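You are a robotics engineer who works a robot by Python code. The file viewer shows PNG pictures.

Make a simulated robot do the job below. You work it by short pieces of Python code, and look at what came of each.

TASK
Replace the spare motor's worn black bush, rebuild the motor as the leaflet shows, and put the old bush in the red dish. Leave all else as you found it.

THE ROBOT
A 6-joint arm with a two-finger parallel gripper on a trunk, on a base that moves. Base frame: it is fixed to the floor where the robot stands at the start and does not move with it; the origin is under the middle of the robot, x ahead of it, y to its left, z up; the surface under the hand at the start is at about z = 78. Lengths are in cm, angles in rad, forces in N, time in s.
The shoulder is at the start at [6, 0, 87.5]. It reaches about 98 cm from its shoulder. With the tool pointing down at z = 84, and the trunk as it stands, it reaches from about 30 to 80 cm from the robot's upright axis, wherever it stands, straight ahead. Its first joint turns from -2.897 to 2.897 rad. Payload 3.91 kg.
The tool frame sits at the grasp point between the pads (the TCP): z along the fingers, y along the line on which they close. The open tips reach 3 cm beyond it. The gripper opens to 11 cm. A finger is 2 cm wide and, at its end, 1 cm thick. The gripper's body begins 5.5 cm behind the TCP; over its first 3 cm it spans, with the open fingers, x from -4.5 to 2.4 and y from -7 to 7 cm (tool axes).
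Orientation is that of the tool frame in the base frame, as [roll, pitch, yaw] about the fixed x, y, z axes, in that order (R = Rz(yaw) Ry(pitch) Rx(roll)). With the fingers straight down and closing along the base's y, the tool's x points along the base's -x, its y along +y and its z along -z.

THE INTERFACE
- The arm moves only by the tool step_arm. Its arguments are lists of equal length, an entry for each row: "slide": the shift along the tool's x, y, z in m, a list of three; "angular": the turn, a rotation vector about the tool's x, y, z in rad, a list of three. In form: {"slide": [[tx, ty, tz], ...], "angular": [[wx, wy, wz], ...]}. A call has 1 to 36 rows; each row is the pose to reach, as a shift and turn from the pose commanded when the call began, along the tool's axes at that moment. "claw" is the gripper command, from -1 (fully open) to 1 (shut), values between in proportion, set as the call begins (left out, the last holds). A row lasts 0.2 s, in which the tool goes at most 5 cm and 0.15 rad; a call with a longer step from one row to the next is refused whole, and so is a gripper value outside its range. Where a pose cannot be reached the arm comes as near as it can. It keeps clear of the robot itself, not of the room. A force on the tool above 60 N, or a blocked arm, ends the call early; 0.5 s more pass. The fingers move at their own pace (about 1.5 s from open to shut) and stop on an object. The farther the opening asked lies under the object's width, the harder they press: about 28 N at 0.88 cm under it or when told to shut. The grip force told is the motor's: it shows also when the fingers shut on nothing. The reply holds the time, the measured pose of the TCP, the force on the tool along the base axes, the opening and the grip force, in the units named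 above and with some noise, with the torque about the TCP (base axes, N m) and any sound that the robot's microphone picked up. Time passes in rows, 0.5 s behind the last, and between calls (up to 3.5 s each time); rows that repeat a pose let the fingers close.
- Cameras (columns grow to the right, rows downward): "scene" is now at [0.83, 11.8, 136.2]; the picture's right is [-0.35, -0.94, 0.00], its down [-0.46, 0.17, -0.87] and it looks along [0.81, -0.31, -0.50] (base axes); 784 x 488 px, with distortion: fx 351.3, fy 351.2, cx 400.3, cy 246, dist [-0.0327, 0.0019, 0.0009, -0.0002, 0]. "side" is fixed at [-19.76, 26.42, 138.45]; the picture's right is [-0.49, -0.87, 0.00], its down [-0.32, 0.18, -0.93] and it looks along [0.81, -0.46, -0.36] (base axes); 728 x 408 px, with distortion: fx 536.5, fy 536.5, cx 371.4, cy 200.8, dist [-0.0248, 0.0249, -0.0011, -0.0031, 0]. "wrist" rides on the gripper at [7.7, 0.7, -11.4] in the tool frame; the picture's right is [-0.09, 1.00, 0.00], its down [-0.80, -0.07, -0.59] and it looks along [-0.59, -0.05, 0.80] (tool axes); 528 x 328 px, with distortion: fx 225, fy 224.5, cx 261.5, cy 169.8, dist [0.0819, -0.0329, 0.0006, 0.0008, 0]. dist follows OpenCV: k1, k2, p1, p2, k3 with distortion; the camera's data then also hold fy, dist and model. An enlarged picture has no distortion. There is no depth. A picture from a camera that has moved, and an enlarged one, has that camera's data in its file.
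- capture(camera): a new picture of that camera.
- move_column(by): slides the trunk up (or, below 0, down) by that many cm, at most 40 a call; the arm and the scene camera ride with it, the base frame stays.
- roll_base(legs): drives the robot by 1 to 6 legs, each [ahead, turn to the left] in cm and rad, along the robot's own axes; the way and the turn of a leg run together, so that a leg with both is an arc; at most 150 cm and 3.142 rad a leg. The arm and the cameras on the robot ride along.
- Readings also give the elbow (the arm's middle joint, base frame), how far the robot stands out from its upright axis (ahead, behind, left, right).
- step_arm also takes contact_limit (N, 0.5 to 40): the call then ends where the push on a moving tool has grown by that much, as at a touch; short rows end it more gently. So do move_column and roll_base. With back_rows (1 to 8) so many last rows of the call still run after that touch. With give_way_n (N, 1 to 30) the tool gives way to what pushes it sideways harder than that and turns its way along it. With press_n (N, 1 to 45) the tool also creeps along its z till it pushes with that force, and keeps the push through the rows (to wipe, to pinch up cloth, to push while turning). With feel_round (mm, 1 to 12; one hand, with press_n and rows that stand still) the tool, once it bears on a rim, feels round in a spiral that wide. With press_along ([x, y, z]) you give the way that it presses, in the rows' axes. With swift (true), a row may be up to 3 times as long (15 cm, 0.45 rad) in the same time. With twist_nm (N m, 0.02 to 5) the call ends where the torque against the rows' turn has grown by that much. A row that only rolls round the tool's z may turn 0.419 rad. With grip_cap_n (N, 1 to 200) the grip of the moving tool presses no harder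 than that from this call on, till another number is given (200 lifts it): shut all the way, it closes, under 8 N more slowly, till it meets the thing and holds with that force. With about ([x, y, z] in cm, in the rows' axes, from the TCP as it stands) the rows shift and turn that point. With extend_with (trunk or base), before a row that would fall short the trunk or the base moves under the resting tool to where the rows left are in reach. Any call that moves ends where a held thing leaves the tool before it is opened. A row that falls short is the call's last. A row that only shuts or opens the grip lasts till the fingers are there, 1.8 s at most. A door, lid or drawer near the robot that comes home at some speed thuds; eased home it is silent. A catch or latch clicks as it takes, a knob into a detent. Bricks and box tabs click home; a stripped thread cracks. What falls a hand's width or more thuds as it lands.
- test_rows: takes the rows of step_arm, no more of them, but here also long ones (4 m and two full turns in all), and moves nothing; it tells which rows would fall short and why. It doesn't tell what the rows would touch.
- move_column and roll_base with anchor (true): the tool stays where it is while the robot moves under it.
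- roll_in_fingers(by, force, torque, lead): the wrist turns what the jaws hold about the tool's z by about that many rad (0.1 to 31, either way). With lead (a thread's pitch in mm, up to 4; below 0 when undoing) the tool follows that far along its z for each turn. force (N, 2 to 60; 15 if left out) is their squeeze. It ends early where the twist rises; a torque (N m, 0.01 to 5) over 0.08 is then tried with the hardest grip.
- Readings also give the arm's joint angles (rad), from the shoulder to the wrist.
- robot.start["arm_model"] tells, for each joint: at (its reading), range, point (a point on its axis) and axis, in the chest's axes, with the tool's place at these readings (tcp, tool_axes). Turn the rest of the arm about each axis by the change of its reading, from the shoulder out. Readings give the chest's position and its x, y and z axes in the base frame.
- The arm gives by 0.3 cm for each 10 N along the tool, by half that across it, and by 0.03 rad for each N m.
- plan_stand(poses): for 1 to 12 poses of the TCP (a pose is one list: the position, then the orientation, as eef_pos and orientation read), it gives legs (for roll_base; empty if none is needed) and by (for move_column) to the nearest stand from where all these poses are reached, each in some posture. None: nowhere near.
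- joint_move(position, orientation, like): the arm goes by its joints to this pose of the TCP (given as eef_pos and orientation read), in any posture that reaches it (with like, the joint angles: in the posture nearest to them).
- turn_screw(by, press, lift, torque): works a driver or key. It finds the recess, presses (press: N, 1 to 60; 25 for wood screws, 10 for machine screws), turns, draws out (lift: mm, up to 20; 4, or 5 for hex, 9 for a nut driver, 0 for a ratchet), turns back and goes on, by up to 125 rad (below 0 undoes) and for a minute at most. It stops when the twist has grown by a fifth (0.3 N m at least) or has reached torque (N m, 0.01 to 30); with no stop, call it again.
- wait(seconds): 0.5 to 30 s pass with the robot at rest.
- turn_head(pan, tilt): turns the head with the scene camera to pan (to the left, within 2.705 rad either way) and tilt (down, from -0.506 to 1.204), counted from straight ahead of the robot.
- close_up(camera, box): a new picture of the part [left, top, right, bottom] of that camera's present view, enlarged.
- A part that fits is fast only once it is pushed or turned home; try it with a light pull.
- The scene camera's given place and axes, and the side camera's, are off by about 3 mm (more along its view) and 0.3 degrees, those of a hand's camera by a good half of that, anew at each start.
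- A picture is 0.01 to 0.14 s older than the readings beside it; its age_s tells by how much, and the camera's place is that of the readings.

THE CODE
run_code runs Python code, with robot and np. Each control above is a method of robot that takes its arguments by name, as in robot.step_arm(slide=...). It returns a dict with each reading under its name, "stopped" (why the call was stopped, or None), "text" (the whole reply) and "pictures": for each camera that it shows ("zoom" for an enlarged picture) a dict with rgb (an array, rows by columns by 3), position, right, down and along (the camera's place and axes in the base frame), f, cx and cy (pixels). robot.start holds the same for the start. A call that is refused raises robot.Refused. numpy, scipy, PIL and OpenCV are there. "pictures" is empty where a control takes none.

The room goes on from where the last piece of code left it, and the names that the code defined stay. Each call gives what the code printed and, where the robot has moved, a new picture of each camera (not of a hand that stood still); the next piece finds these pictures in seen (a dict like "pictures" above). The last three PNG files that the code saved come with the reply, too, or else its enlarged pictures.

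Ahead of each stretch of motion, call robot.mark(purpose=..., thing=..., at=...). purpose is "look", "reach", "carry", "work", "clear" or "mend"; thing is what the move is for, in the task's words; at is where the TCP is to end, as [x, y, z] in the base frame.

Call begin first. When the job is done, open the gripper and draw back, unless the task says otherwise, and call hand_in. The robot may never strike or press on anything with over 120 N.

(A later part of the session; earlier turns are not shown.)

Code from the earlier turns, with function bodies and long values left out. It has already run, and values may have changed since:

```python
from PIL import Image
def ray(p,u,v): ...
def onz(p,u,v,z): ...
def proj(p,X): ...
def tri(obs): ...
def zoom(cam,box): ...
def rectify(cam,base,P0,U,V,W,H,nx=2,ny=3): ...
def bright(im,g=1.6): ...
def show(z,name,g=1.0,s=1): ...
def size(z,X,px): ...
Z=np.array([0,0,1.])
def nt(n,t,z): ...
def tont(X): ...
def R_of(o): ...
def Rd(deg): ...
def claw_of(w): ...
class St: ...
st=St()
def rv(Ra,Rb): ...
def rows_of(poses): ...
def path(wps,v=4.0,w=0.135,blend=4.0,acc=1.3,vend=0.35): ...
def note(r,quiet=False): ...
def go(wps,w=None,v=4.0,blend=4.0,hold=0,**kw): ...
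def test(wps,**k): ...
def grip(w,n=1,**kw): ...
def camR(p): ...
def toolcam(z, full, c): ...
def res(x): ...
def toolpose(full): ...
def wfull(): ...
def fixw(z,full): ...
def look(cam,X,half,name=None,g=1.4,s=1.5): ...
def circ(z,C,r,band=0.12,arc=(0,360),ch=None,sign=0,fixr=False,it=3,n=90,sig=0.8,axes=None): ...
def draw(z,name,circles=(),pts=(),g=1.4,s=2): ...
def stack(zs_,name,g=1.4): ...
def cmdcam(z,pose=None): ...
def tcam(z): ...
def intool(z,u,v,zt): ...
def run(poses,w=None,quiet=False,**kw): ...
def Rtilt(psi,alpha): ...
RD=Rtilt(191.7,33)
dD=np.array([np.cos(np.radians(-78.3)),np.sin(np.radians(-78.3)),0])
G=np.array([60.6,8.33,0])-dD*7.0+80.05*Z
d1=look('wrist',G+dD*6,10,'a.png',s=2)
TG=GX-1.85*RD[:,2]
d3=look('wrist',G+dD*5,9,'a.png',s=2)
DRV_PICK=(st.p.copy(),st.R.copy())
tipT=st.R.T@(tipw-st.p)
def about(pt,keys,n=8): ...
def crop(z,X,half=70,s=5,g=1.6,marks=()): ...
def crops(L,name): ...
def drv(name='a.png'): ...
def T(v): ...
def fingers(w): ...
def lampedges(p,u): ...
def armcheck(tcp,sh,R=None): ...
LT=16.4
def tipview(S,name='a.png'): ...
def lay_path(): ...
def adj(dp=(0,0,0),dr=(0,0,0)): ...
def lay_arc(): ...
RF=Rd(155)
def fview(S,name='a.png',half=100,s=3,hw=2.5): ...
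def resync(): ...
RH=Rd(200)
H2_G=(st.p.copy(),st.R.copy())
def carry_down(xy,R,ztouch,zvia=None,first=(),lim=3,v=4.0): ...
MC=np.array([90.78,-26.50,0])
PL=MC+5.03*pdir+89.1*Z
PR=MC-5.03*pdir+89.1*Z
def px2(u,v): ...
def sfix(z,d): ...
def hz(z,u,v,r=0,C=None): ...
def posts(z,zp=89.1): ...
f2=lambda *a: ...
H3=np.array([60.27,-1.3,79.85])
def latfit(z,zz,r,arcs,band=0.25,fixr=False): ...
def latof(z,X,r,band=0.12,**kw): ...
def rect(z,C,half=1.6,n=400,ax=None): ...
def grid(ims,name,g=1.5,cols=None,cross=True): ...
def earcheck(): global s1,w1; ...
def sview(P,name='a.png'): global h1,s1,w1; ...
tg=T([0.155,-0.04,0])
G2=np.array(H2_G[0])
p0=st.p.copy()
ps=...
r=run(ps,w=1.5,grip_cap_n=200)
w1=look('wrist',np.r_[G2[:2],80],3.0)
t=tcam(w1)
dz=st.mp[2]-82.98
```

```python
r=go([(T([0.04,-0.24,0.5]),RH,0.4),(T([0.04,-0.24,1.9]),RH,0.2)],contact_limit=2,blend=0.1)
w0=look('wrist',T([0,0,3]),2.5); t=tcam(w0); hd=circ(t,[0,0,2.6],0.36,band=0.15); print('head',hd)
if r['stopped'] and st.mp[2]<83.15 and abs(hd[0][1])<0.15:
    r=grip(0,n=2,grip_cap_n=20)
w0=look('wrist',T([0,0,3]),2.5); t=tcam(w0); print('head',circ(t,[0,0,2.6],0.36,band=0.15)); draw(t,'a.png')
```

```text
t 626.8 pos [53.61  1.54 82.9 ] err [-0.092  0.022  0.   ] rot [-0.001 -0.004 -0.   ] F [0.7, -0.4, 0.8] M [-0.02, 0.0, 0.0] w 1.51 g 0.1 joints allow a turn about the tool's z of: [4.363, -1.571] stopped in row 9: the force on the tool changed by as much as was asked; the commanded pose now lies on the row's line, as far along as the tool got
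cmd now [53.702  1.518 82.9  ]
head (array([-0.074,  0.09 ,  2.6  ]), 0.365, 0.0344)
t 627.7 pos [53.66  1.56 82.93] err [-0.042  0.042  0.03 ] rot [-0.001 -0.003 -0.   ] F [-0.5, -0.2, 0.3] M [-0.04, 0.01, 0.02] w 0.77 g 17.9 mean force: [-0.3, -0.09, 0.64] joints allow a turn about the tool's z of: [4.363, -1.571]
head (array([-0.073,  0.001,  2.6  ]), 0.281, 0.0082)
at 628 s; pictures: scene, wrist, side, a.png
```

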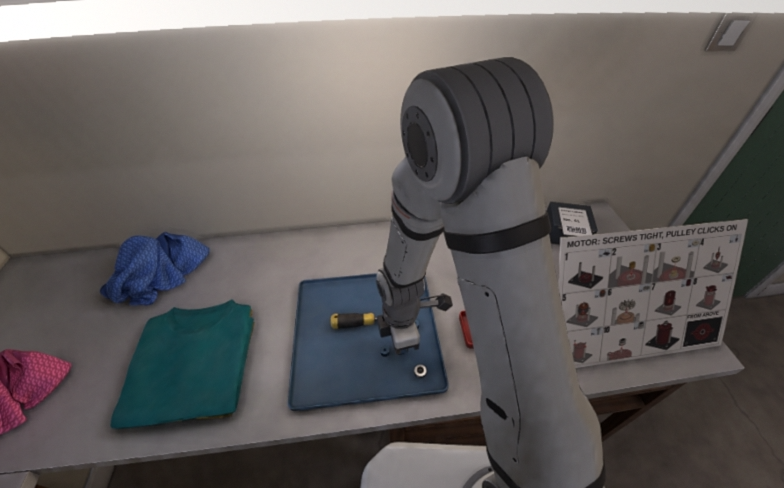

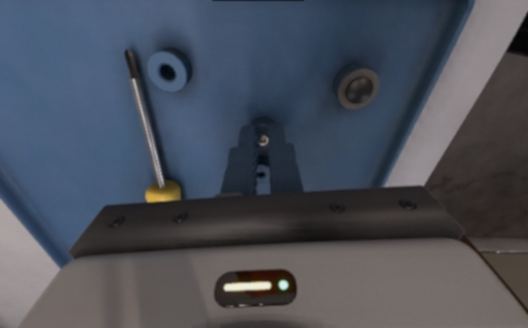

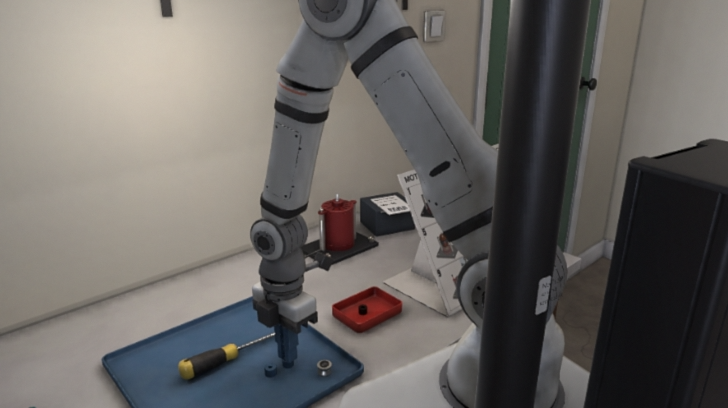

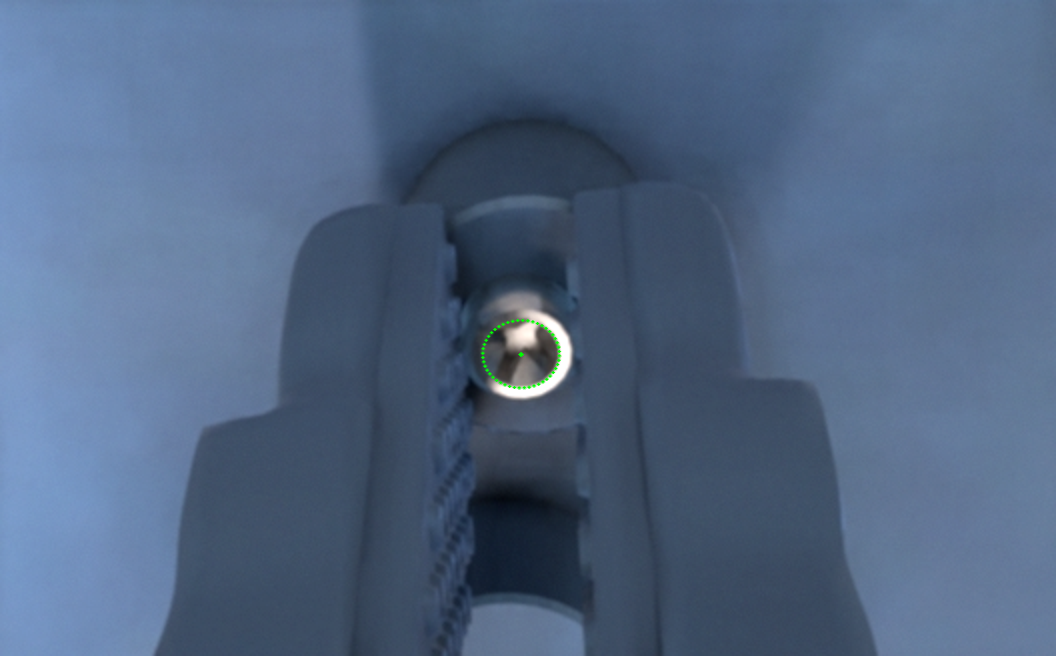

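```python
robot.mark(purpose='carry',thing='screw',at=[91.95,-31.5,93.0])
p0=st.p.copy()
SRx=np.r_[PR[:2],0]+np.array([0.05,-0.1,0])
r=go([(p0+1.8*Z,RH,0.8),(np.r_[p0[:2],91],RH),(nt(73,-29,98.5),Rd(175)),(SRx+100.5*Z,RF),(SRx+94.6*Z,RF,1.2)],blend=3)
sview(PR); show(w1,'b.png',1.5,1.5)
```

```text
t 633.1 pos [ 92.07 -31.44  94.61] err [0.083 0.055 0.01 ] rot [ 0.007 -0.005  0.004] F [0.4, 0.2, 0.4] M [0.0, -0.02, 0.0] w 0.77 g 17.5 joints allow a turn about the tool's z of: [4.363, -1.571]
side lat in tool [0.999 0.041 0.   ] head lat in tool [ 0.998 -0.07   0.   ]
at 633 s; pictures: scene, wrist, side, a.png, b.png
```

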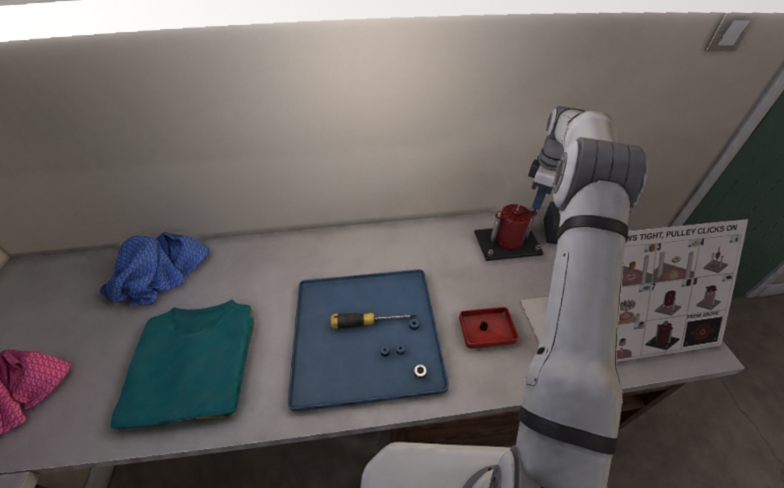

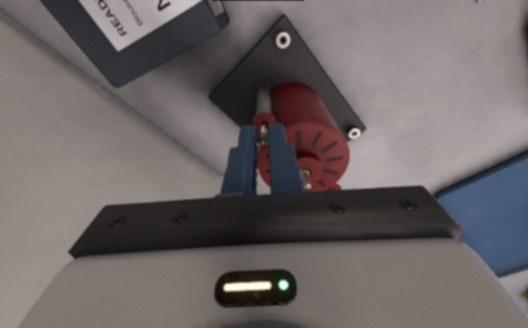

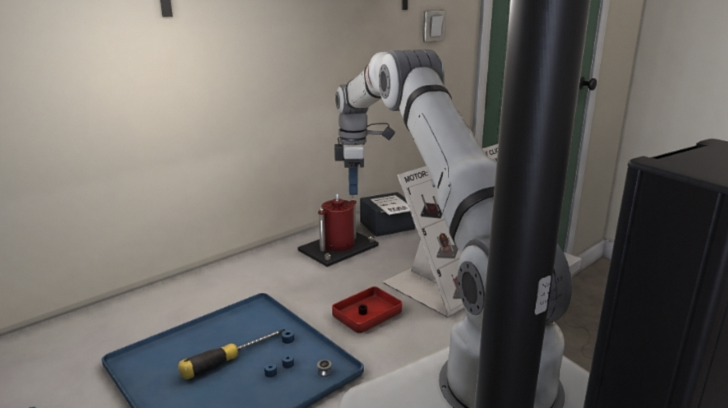

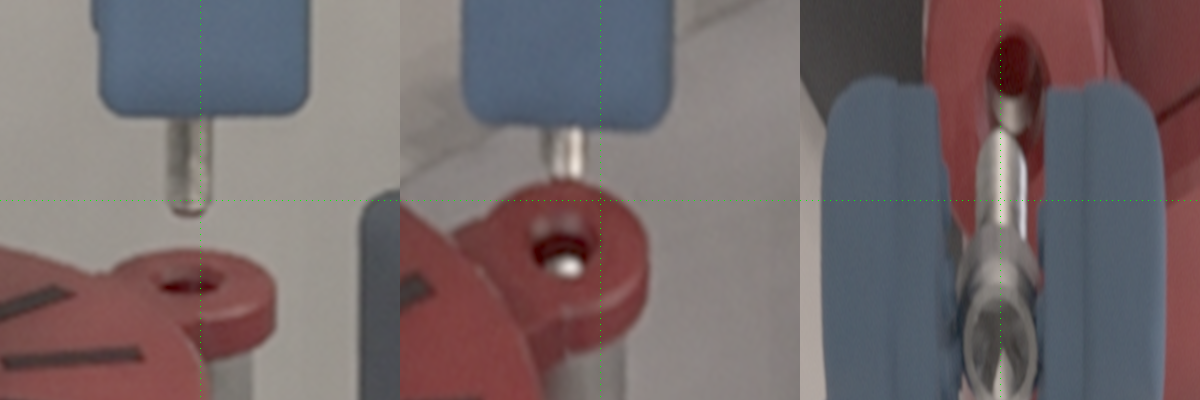

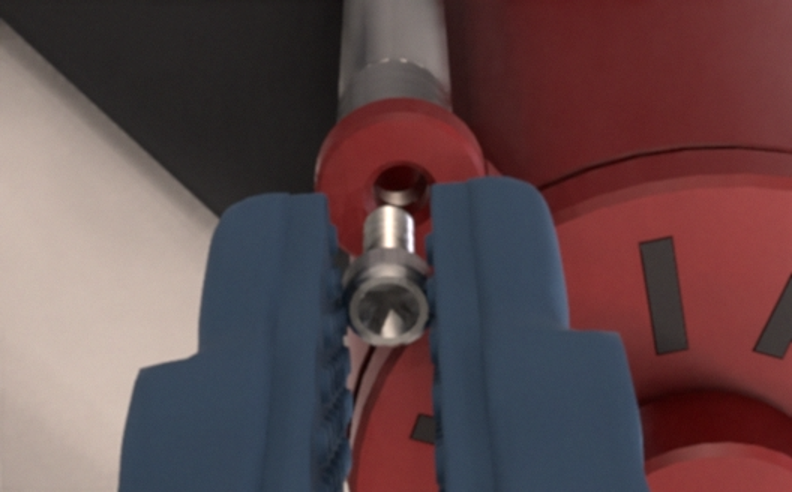

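```python
tg=T([-0.02,0.13,0])
r=go([(np.r_[tg[:2],94.25],RF,0.25),(np.r_[tg[:2],92.6],RF,0.18)],contact_limit=2,blend=0.1)
sview(PR); show(w1,'b.png',1.5,1.5)
```

```text
t 635.4 pos [ 91.81 -31.52  93.47] err [-0.068 -0.098 -0.002] rot [ 0.007 -0.007  0.004] F [0.3, -0.1, 0.3] M [-0.02, -0.02, -0.03] w 0.77 g 18.1 joints allow a turn about the tool's z of: [4.363, -1.571] stopped in row 9: the force on the tool changed by as much as was asked; the commanded pose now lies on the row's line, as far along as the tool got
cmd now [ 91.878 -31.422  93.472]
side lat in tool [0.999 0.041 0.   ] head lat in tool [ 0.998 -0.07   0.   ]
at 635 s; pictures: scene, wrist, side, a.png, b.png
```

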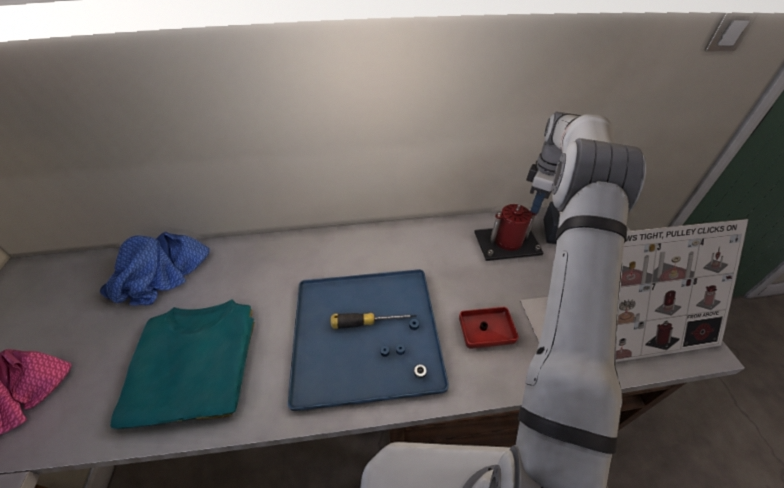

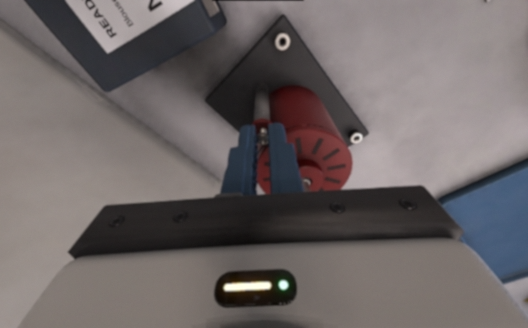

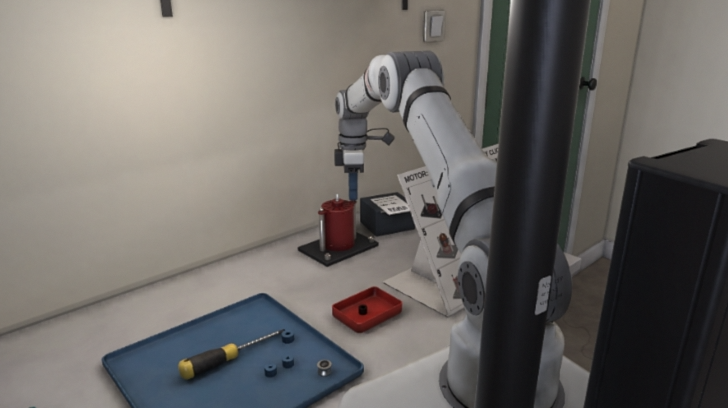

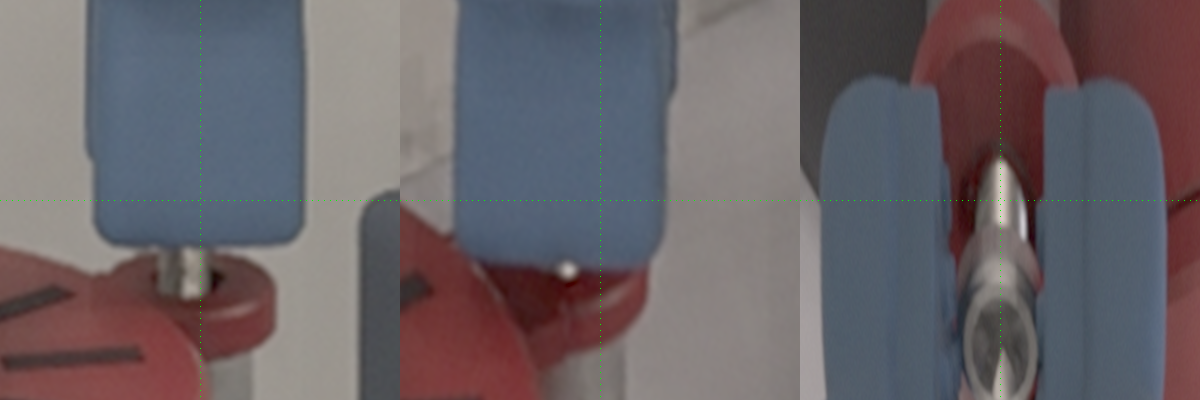

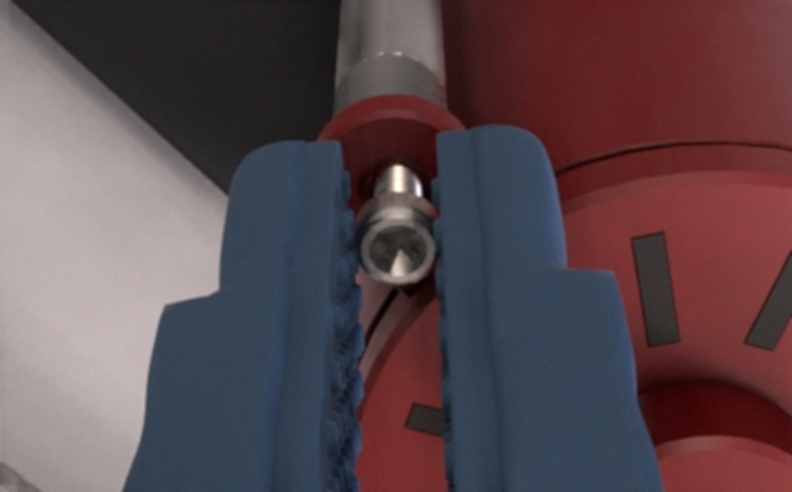

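```python
tg=T([0.045,-0.04,0])
r=go([(np.r_[tg[:2],93.42],RF,0.1),(np.r_[tg[:2],92.6],RF,0.15)],contact_limit=3,blend=0.01)
sview(PR); show(w1,'b.png',1.5,1.5)
```

```text
t 637.1 pos [ 91.85 -31.45  92.99] err [-0.045  0.03   0.001] rot [ 0.006 -0.007  0.004] F [-0.1, -0.7, 1.2] M [0.02, -0.02, 0.02] w 0.77 g 18.1 joints allow a turn about the tool's z of: [4.363, -1.571] stopped in row 6: the force on the tool changed by as much as was asked; the commanded pose now lies on the row's line, as far along as the tool got
cmd now [ 91.895 -31.48   92.989]
side lat in tool [0.999 0.041 0.   ] head lat in tool [ 0.998 -0.07   0.   ]
at 637 s; pictures: scene, wrist, side, a.png, b.png
```

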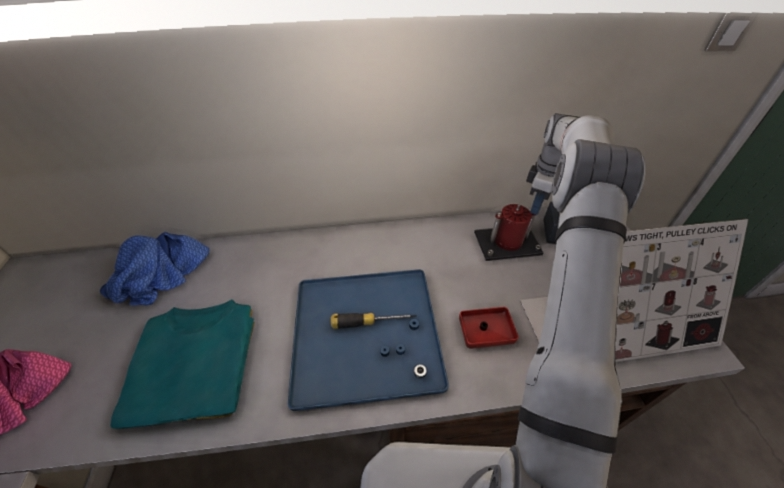

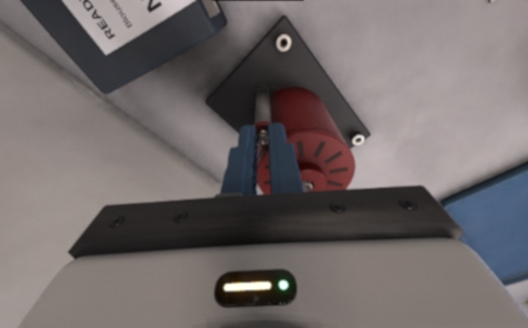

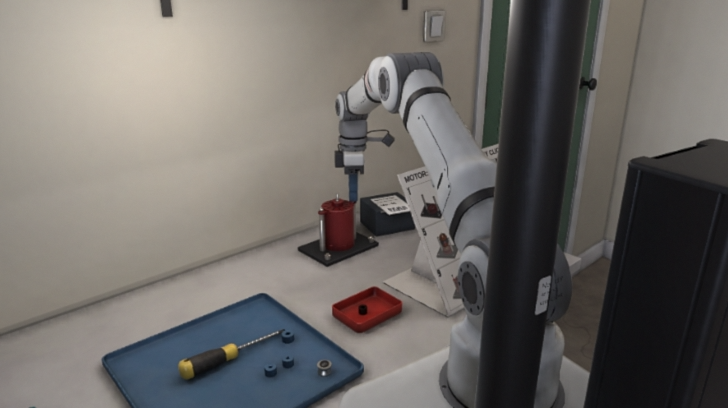

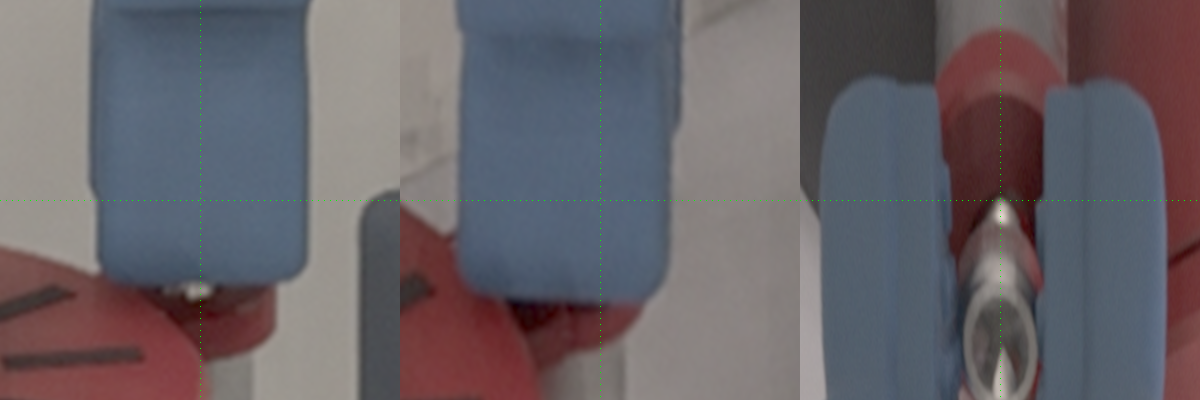

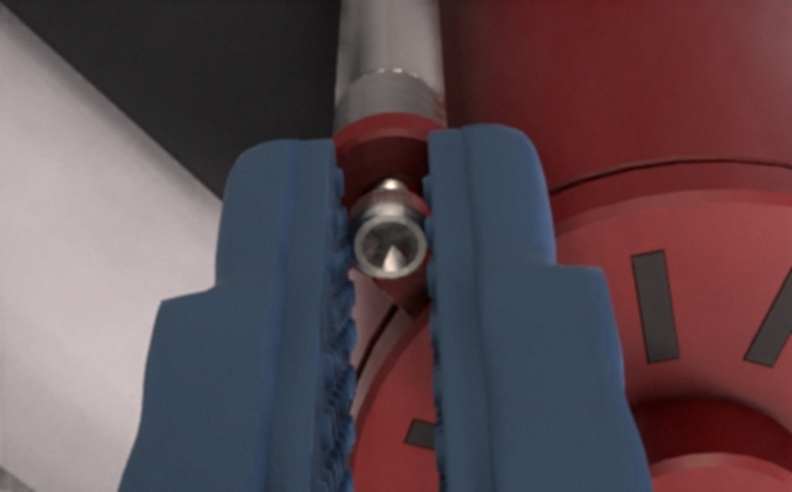

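```python
robot.mark(purpose='work',thing='screw',at=list(st.p))
r=robot.roll_in_fingers(by=5.0,force=15,lead=0.8)
note(r); resync()
sview(PR); show(w1,'b.png',1.5,1.5)
print(DRV_PICK, TG, G, dD, H3, tipT, LT)
```

```text
t 652.8 pos [ 91.88 -31.28  92.88] err [-0.015  0.2   -0.109] rot [ 0.004 -0.003 -1.852] F [0.3, 0.0, 0.1] M [0.0, 0.0, 0.0] w 1.51 g 0.0 mean force: [-0.03, 0.0, -0.11] fingers rolled: 4.992 strokes: 3
sync [ 91.961 -31.269  92.819] 48.88770402536241 [ 0.003  0.001 -1.   ]
side lat in tool [-0.238 -0.971 -0.002] head lat in tool [-0.344 -0.939 -0.002]
(array([58.888, 16.402, 80.958]), array([[ 0.11 , -0.979,  0.17 ],
       [-0.533, -0.203, -0.821],
       [ 0.839, -0.   , -0.545]])) [58.888 16.402 80.958] [59.18  15.185 80.05 ] [ 0.203 -0.979  0.   ] [60.27 -1.3  79.85] [ 8.51  -0.067 16.386] 16.4
at 653 s; pictures: scene, wrist, side, a.png, b.png
```

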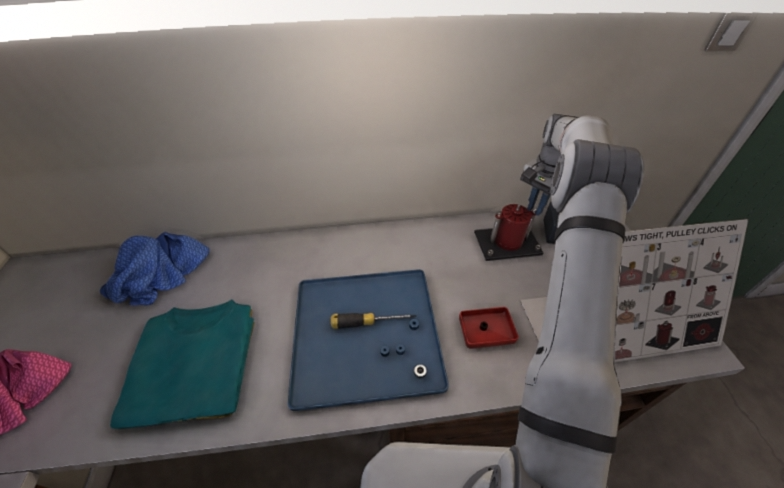

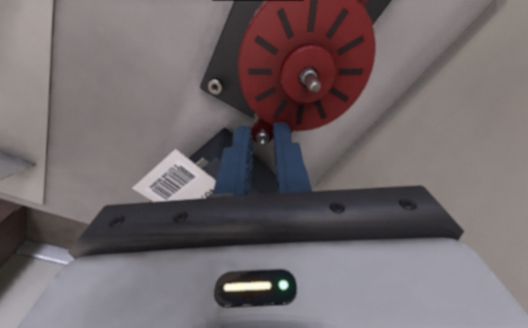

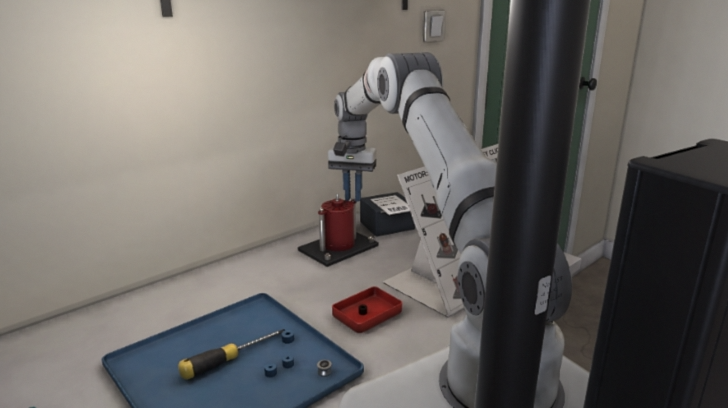

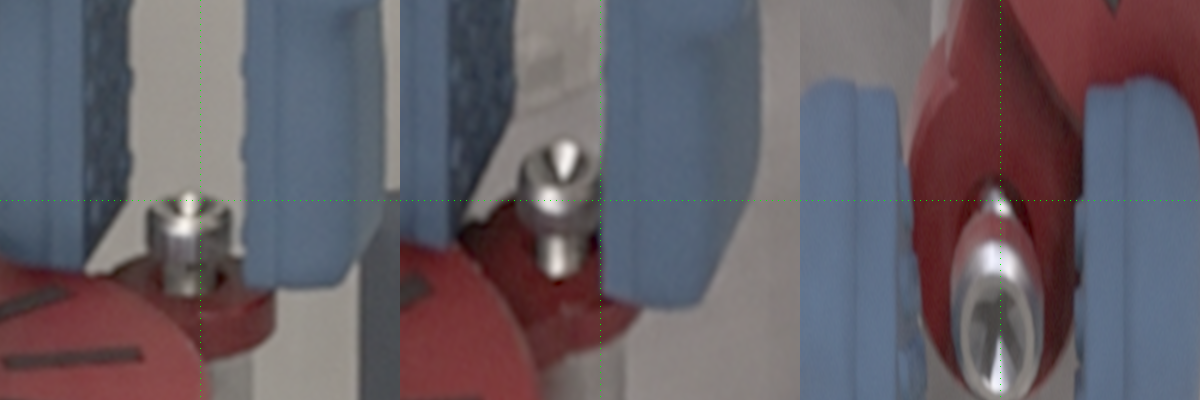

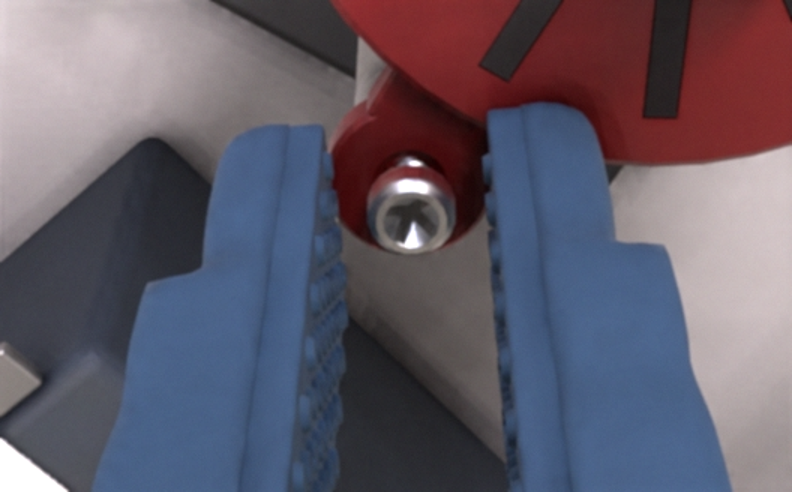

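```python
tipw0=np.array([62.68,-1.58,79.17])
sD=look('side',G+5*dD,5.0); hD=look('scene',G+5*dD,7.0)
pts=[tipw0,G,G-5*dD,H3]
draw(sD,'a.png',pts=pts); draw(hD,'b.png',pts=pts)
# same crop from the first side picture
f0=robot.start['pictures']['side']; now=robot.capture(camera='side')['pictures']['side']
A=np.vstack([f0['rgb'][320:390,165:305],now['rgb'][320:390,165:305]])
Image.fromarray(A).resize((140*7,140*7),Image.LANCZOS).save('c.png')
for n in ['d1','D1','d2','d3','d4','d5','d6','d7','T1','pv','t1']:
    z=globals()[n]; print(n,z['position'],z.get('cmd',[None])[0])
```

```text
d1 [ 57.151  22.037 100.23 ] [58.891 16.581 87.476]
D1 [ 57.199  21.841 100.332] [58.891 16.581 87.476]
d2 [57.271 21.977 93.74 ] [58.888 16.402 80.958]
d3 [57.311 21.967 93.78 ] [58.888 16.402 80.958]
d4 [ 62.204 -14.598 105.326] [60.294 -2.129 99.27 ]
d5 [ 61.545  -8.866 109.24 ] [60.506 -1.198 97.589]
d6 [ 61.406  -8.927 111.25 ] [60.523 -1.277 99.639]
d7 [57.469 20.407 93.343] [59.397 14.371 80.87 ]
T1 [ 48.16  -11.063  94.41 ] [48.75  -3.273 82.8  ]
pv [ 48.2  -10.99  93.08] [48.75  -3.273 81.54 ]
t1 [ 48.16 -11.08  94.3 ] [48.75  -3.273 82.8  ]
at 653 s; pictures: a.png, b.png, c.png
```

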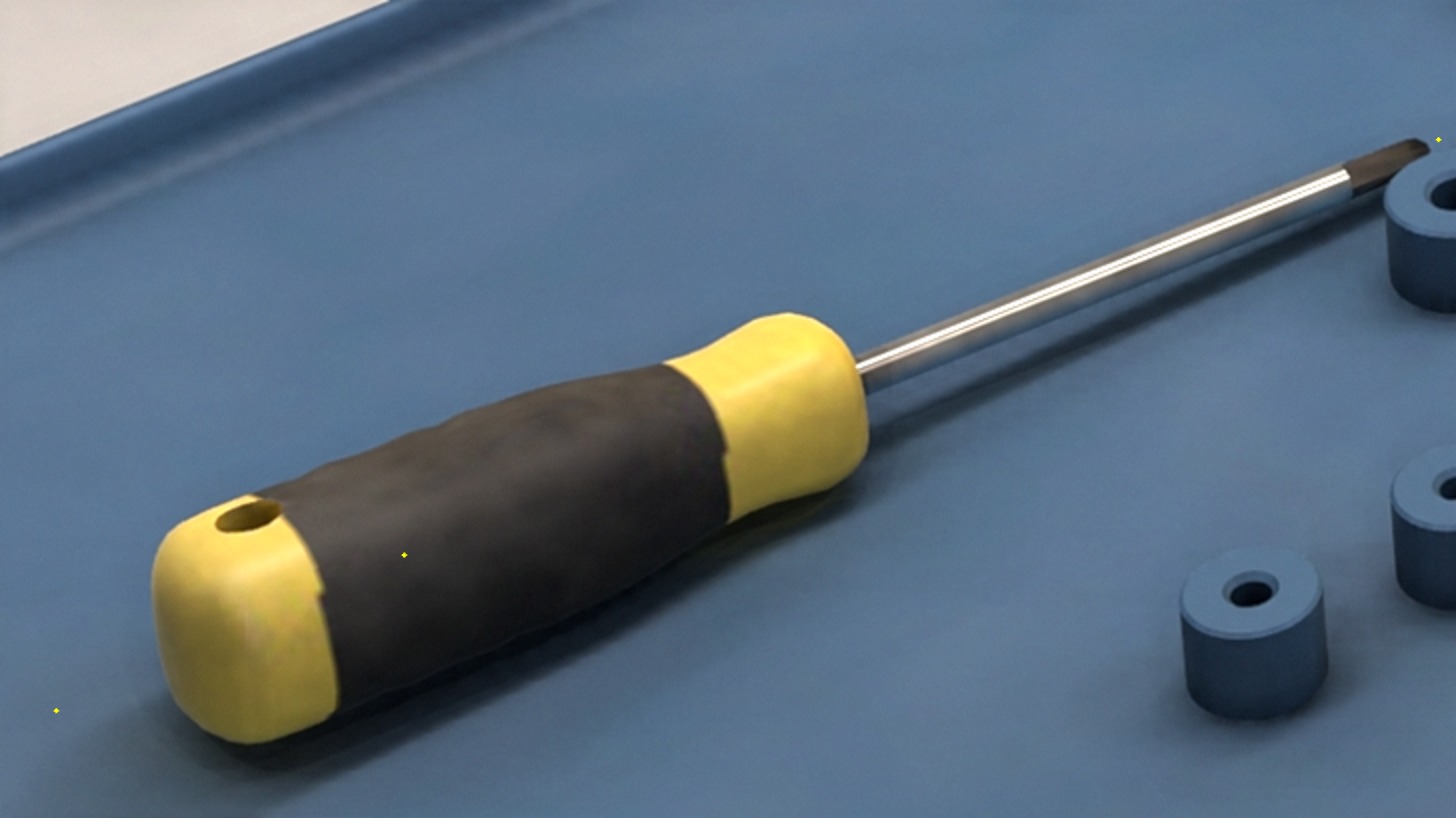

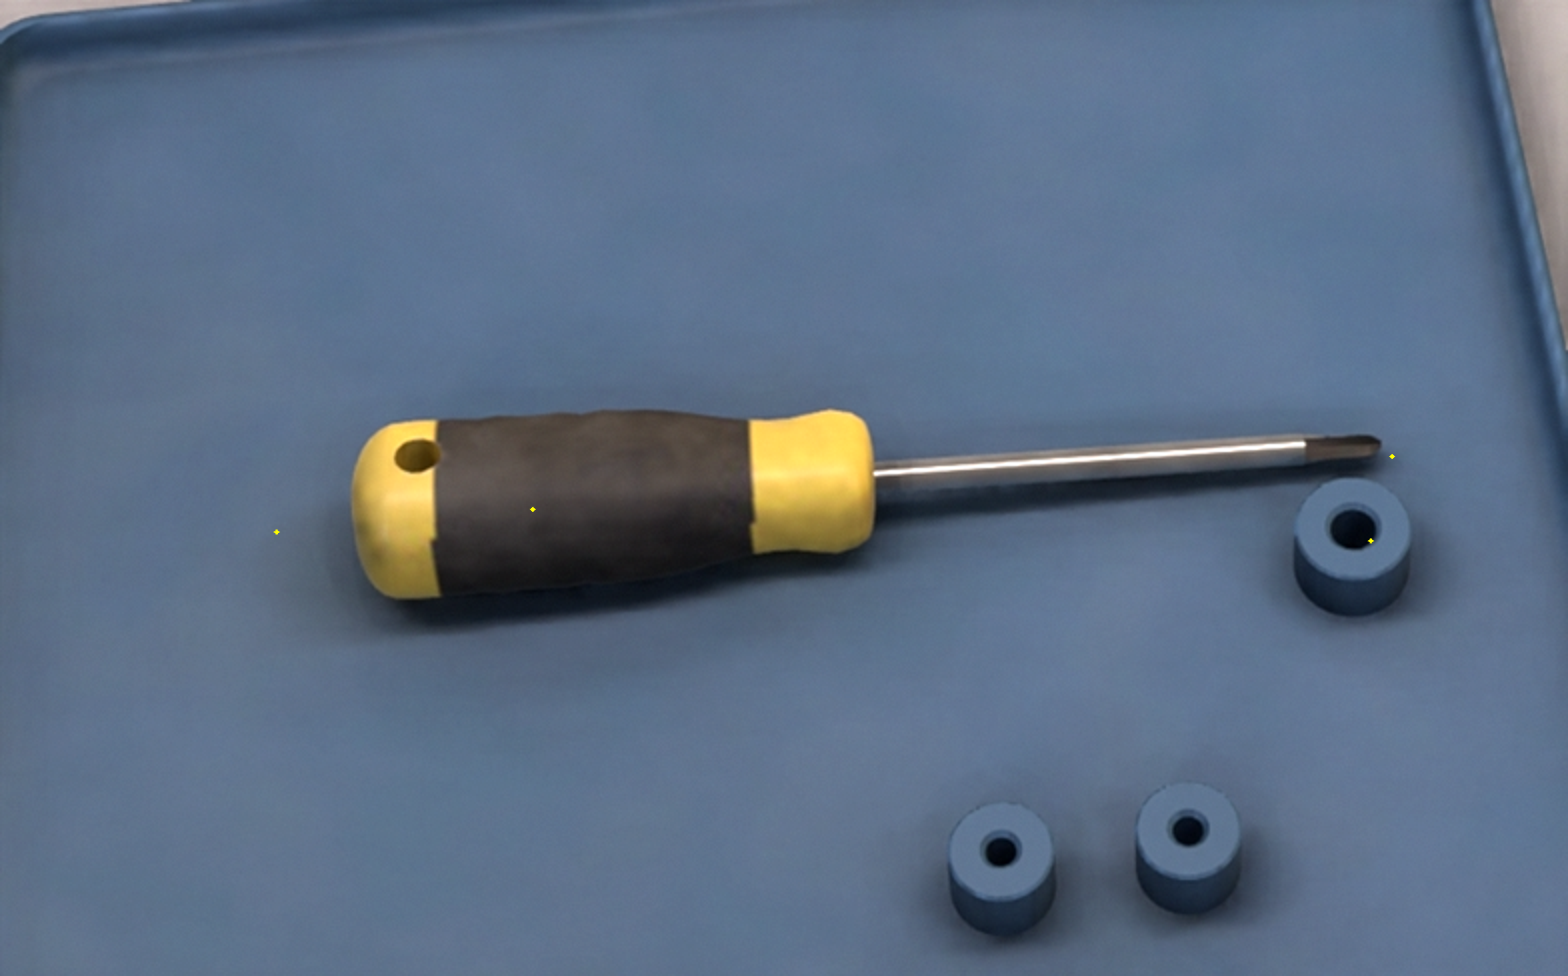

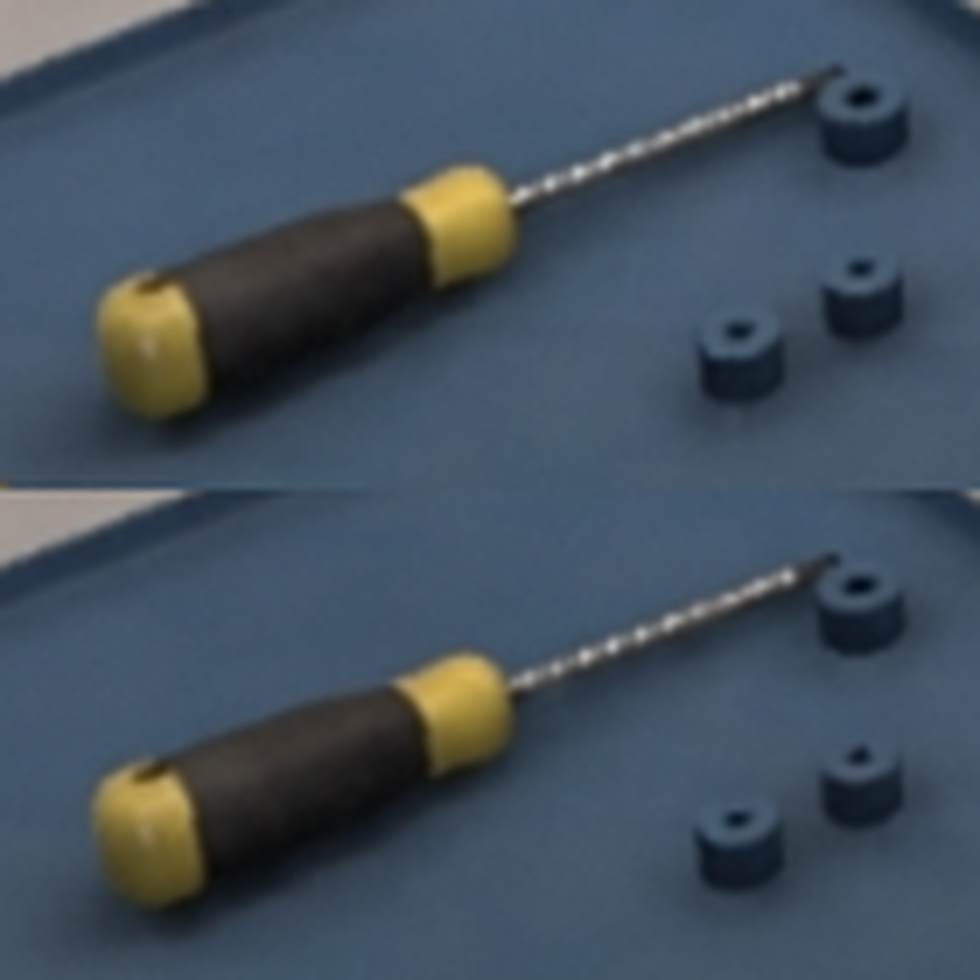

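```python
p0=st.p.copy()
robot.mark(purpose='reach',thing='screwdriver',at=list(TG))
ps=path([(np.r_[p0[:2],95.0],Rd(49),1.5),(np.r_[p0[:2],100],Rd(60)),(nt(73,-30,99),Rd(125)),(nt(64,-8,96),Rtilt(180,65)),(TG+10*Z,RD),(TG+6.5*Z,RD,2.0)],blend=4,w=0.145)
print(len(ps)); 
s_,a_=rows_of(ps); tr=robot.test_rows(slide=s_,angular=a_); print(tr['text'])
```

```text
26
every row is in reach
at 653 s; pictures: scene, wrist, side
```

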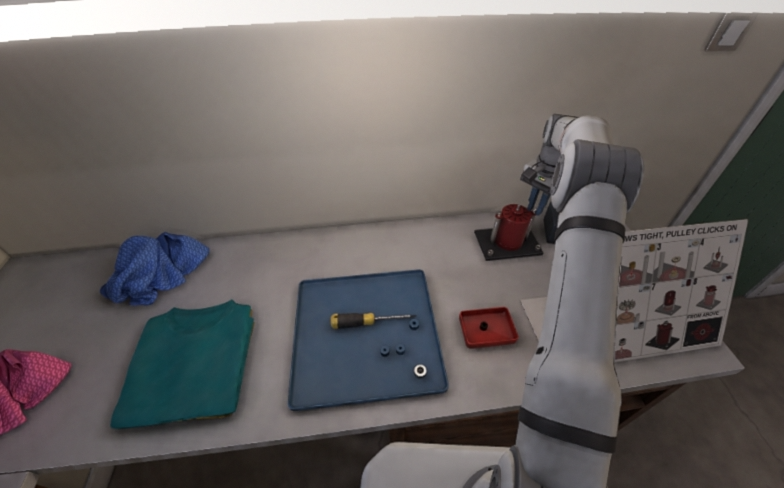

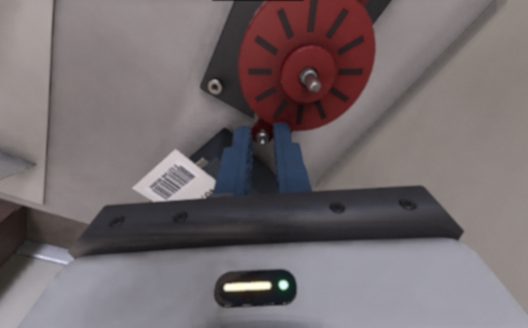

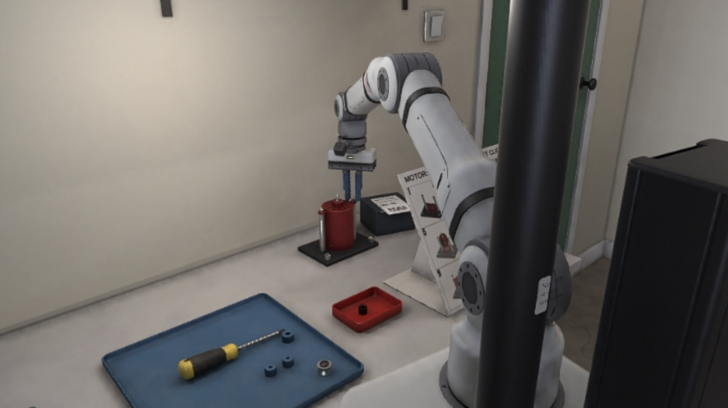

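```python
r=run(ps,w=5.6,grip_cap_n=200)
d8=look('wrist',G+6*dD,11)
ta,tb=tcam(d1),tcam(d8)
# level plane of the driver, expressed in the tool frame of each hover
def tp(X,p): return RD.T@(np.array(X)-p)
e1,e2=RD.T@np.array([dD[1],-dD[0],0])*-1,RD.T@(-dD)
A=rect(ta,tp(G+6*dD,d1['cmd'][0]),half=12,n=720,ax=(e1*0.4,e2)); B=rect(tb,tp(G+6*dD,st.p),half=12,n=720,ax=(e1*0.4,e2))
grid([A,B],'a.png')
```

```text
t 658.4 pos [58.8  16.28 87.6 ] err [-0.088 -0.122  0.142] rot [ 0.001 -0.004 -0.   ] F [1.5, 0.5, 0.1] M [0.0, -0.02, 0.01] w 5.59 g 0.1 joints allow a turn about the tool's z of: [3.316, -2.443]
at 658 s; pictures: scene, wrist, side, a.png
```

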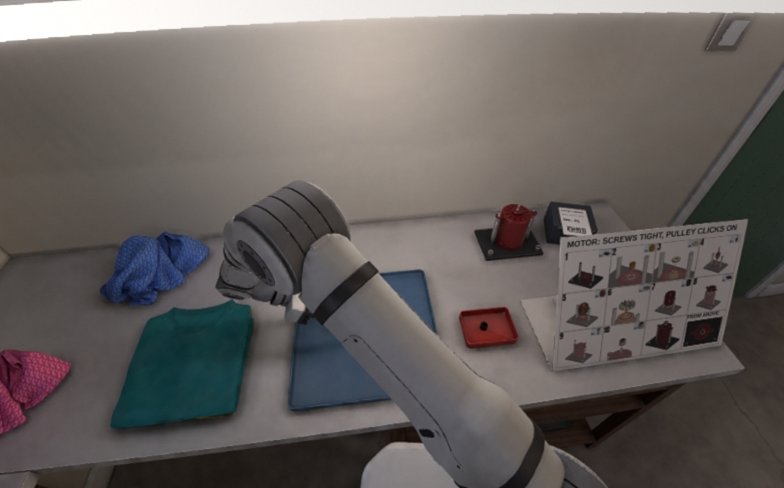

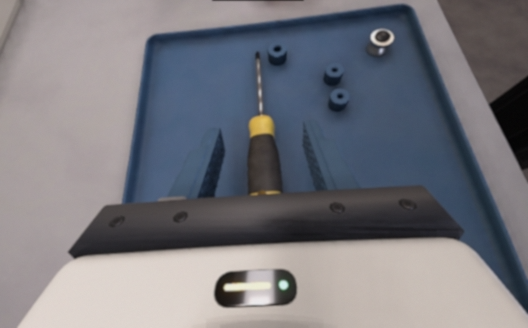

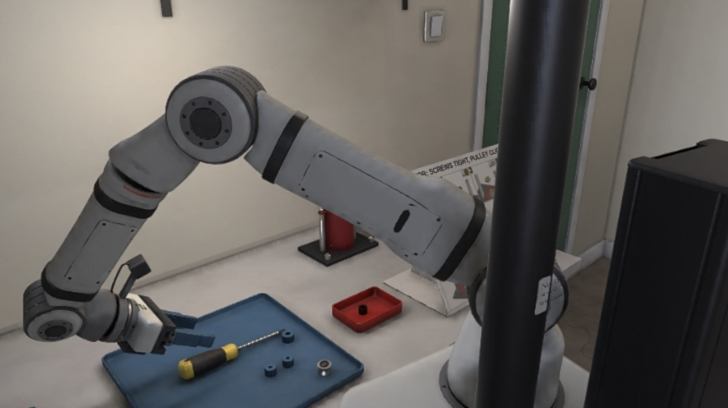

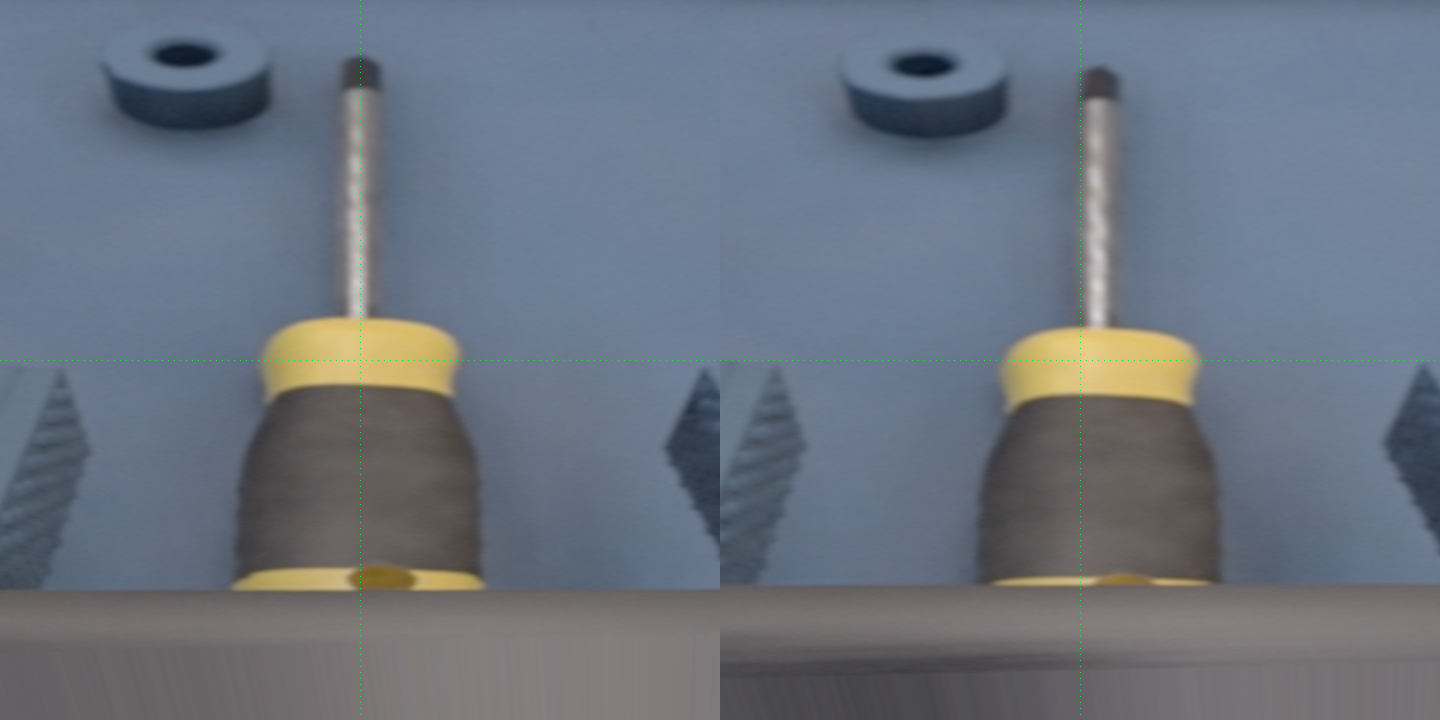

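```python
OFF=0.26*np.array([0.979,0.203,0])-0.28*dD
tg=TG+OFF-0.08*Z
r=go([(tg+3.5*Z,RD,1.5),(tg,RD,0.9)],contact_limit=6,blend=1)
if not r['stopped']: r=grip(0,n=2)
d9=look('wrist',G+7*dD,11)
ta,tb=tcam(d3),tcam(d9)
A=rect(ta,tp(G+7*dD,TG),half=12,n=720,ax=(e1*0.4,e2)); B=rect(tb,tp(G+7*dD,TG),half=12,n=720,ax=(e1*0.4,e2))
grid([A,B],'a.png')
```

```text
t 661.5 pos [59.   16.46 81.16] err [-0.085 -0.269  0.282] rot [ 0.004 -0.005  0.003] F [-0.5, -1.0, 0.2] M [0.0, -0.01, 0.0] w 5.59 g 0.0 joints allow a turn about the tool's z of: [3.316, -2.618]
t 662.8 pos [59.02 16.49 81.13] err [-0.065 -0.239  0.252] rot [ 0.004 -0.005  0.003] F [0.7, -0.7, 1.5] M [-0.02, -0.02, 0.01] w 3.32 g 27.5 mean force: [0.29, -0.41, 0.64] joints allow a turn about the tool's z of: [3.316, -2.618]
at 663 s; pictures: scene, wrist, side, a.png
```

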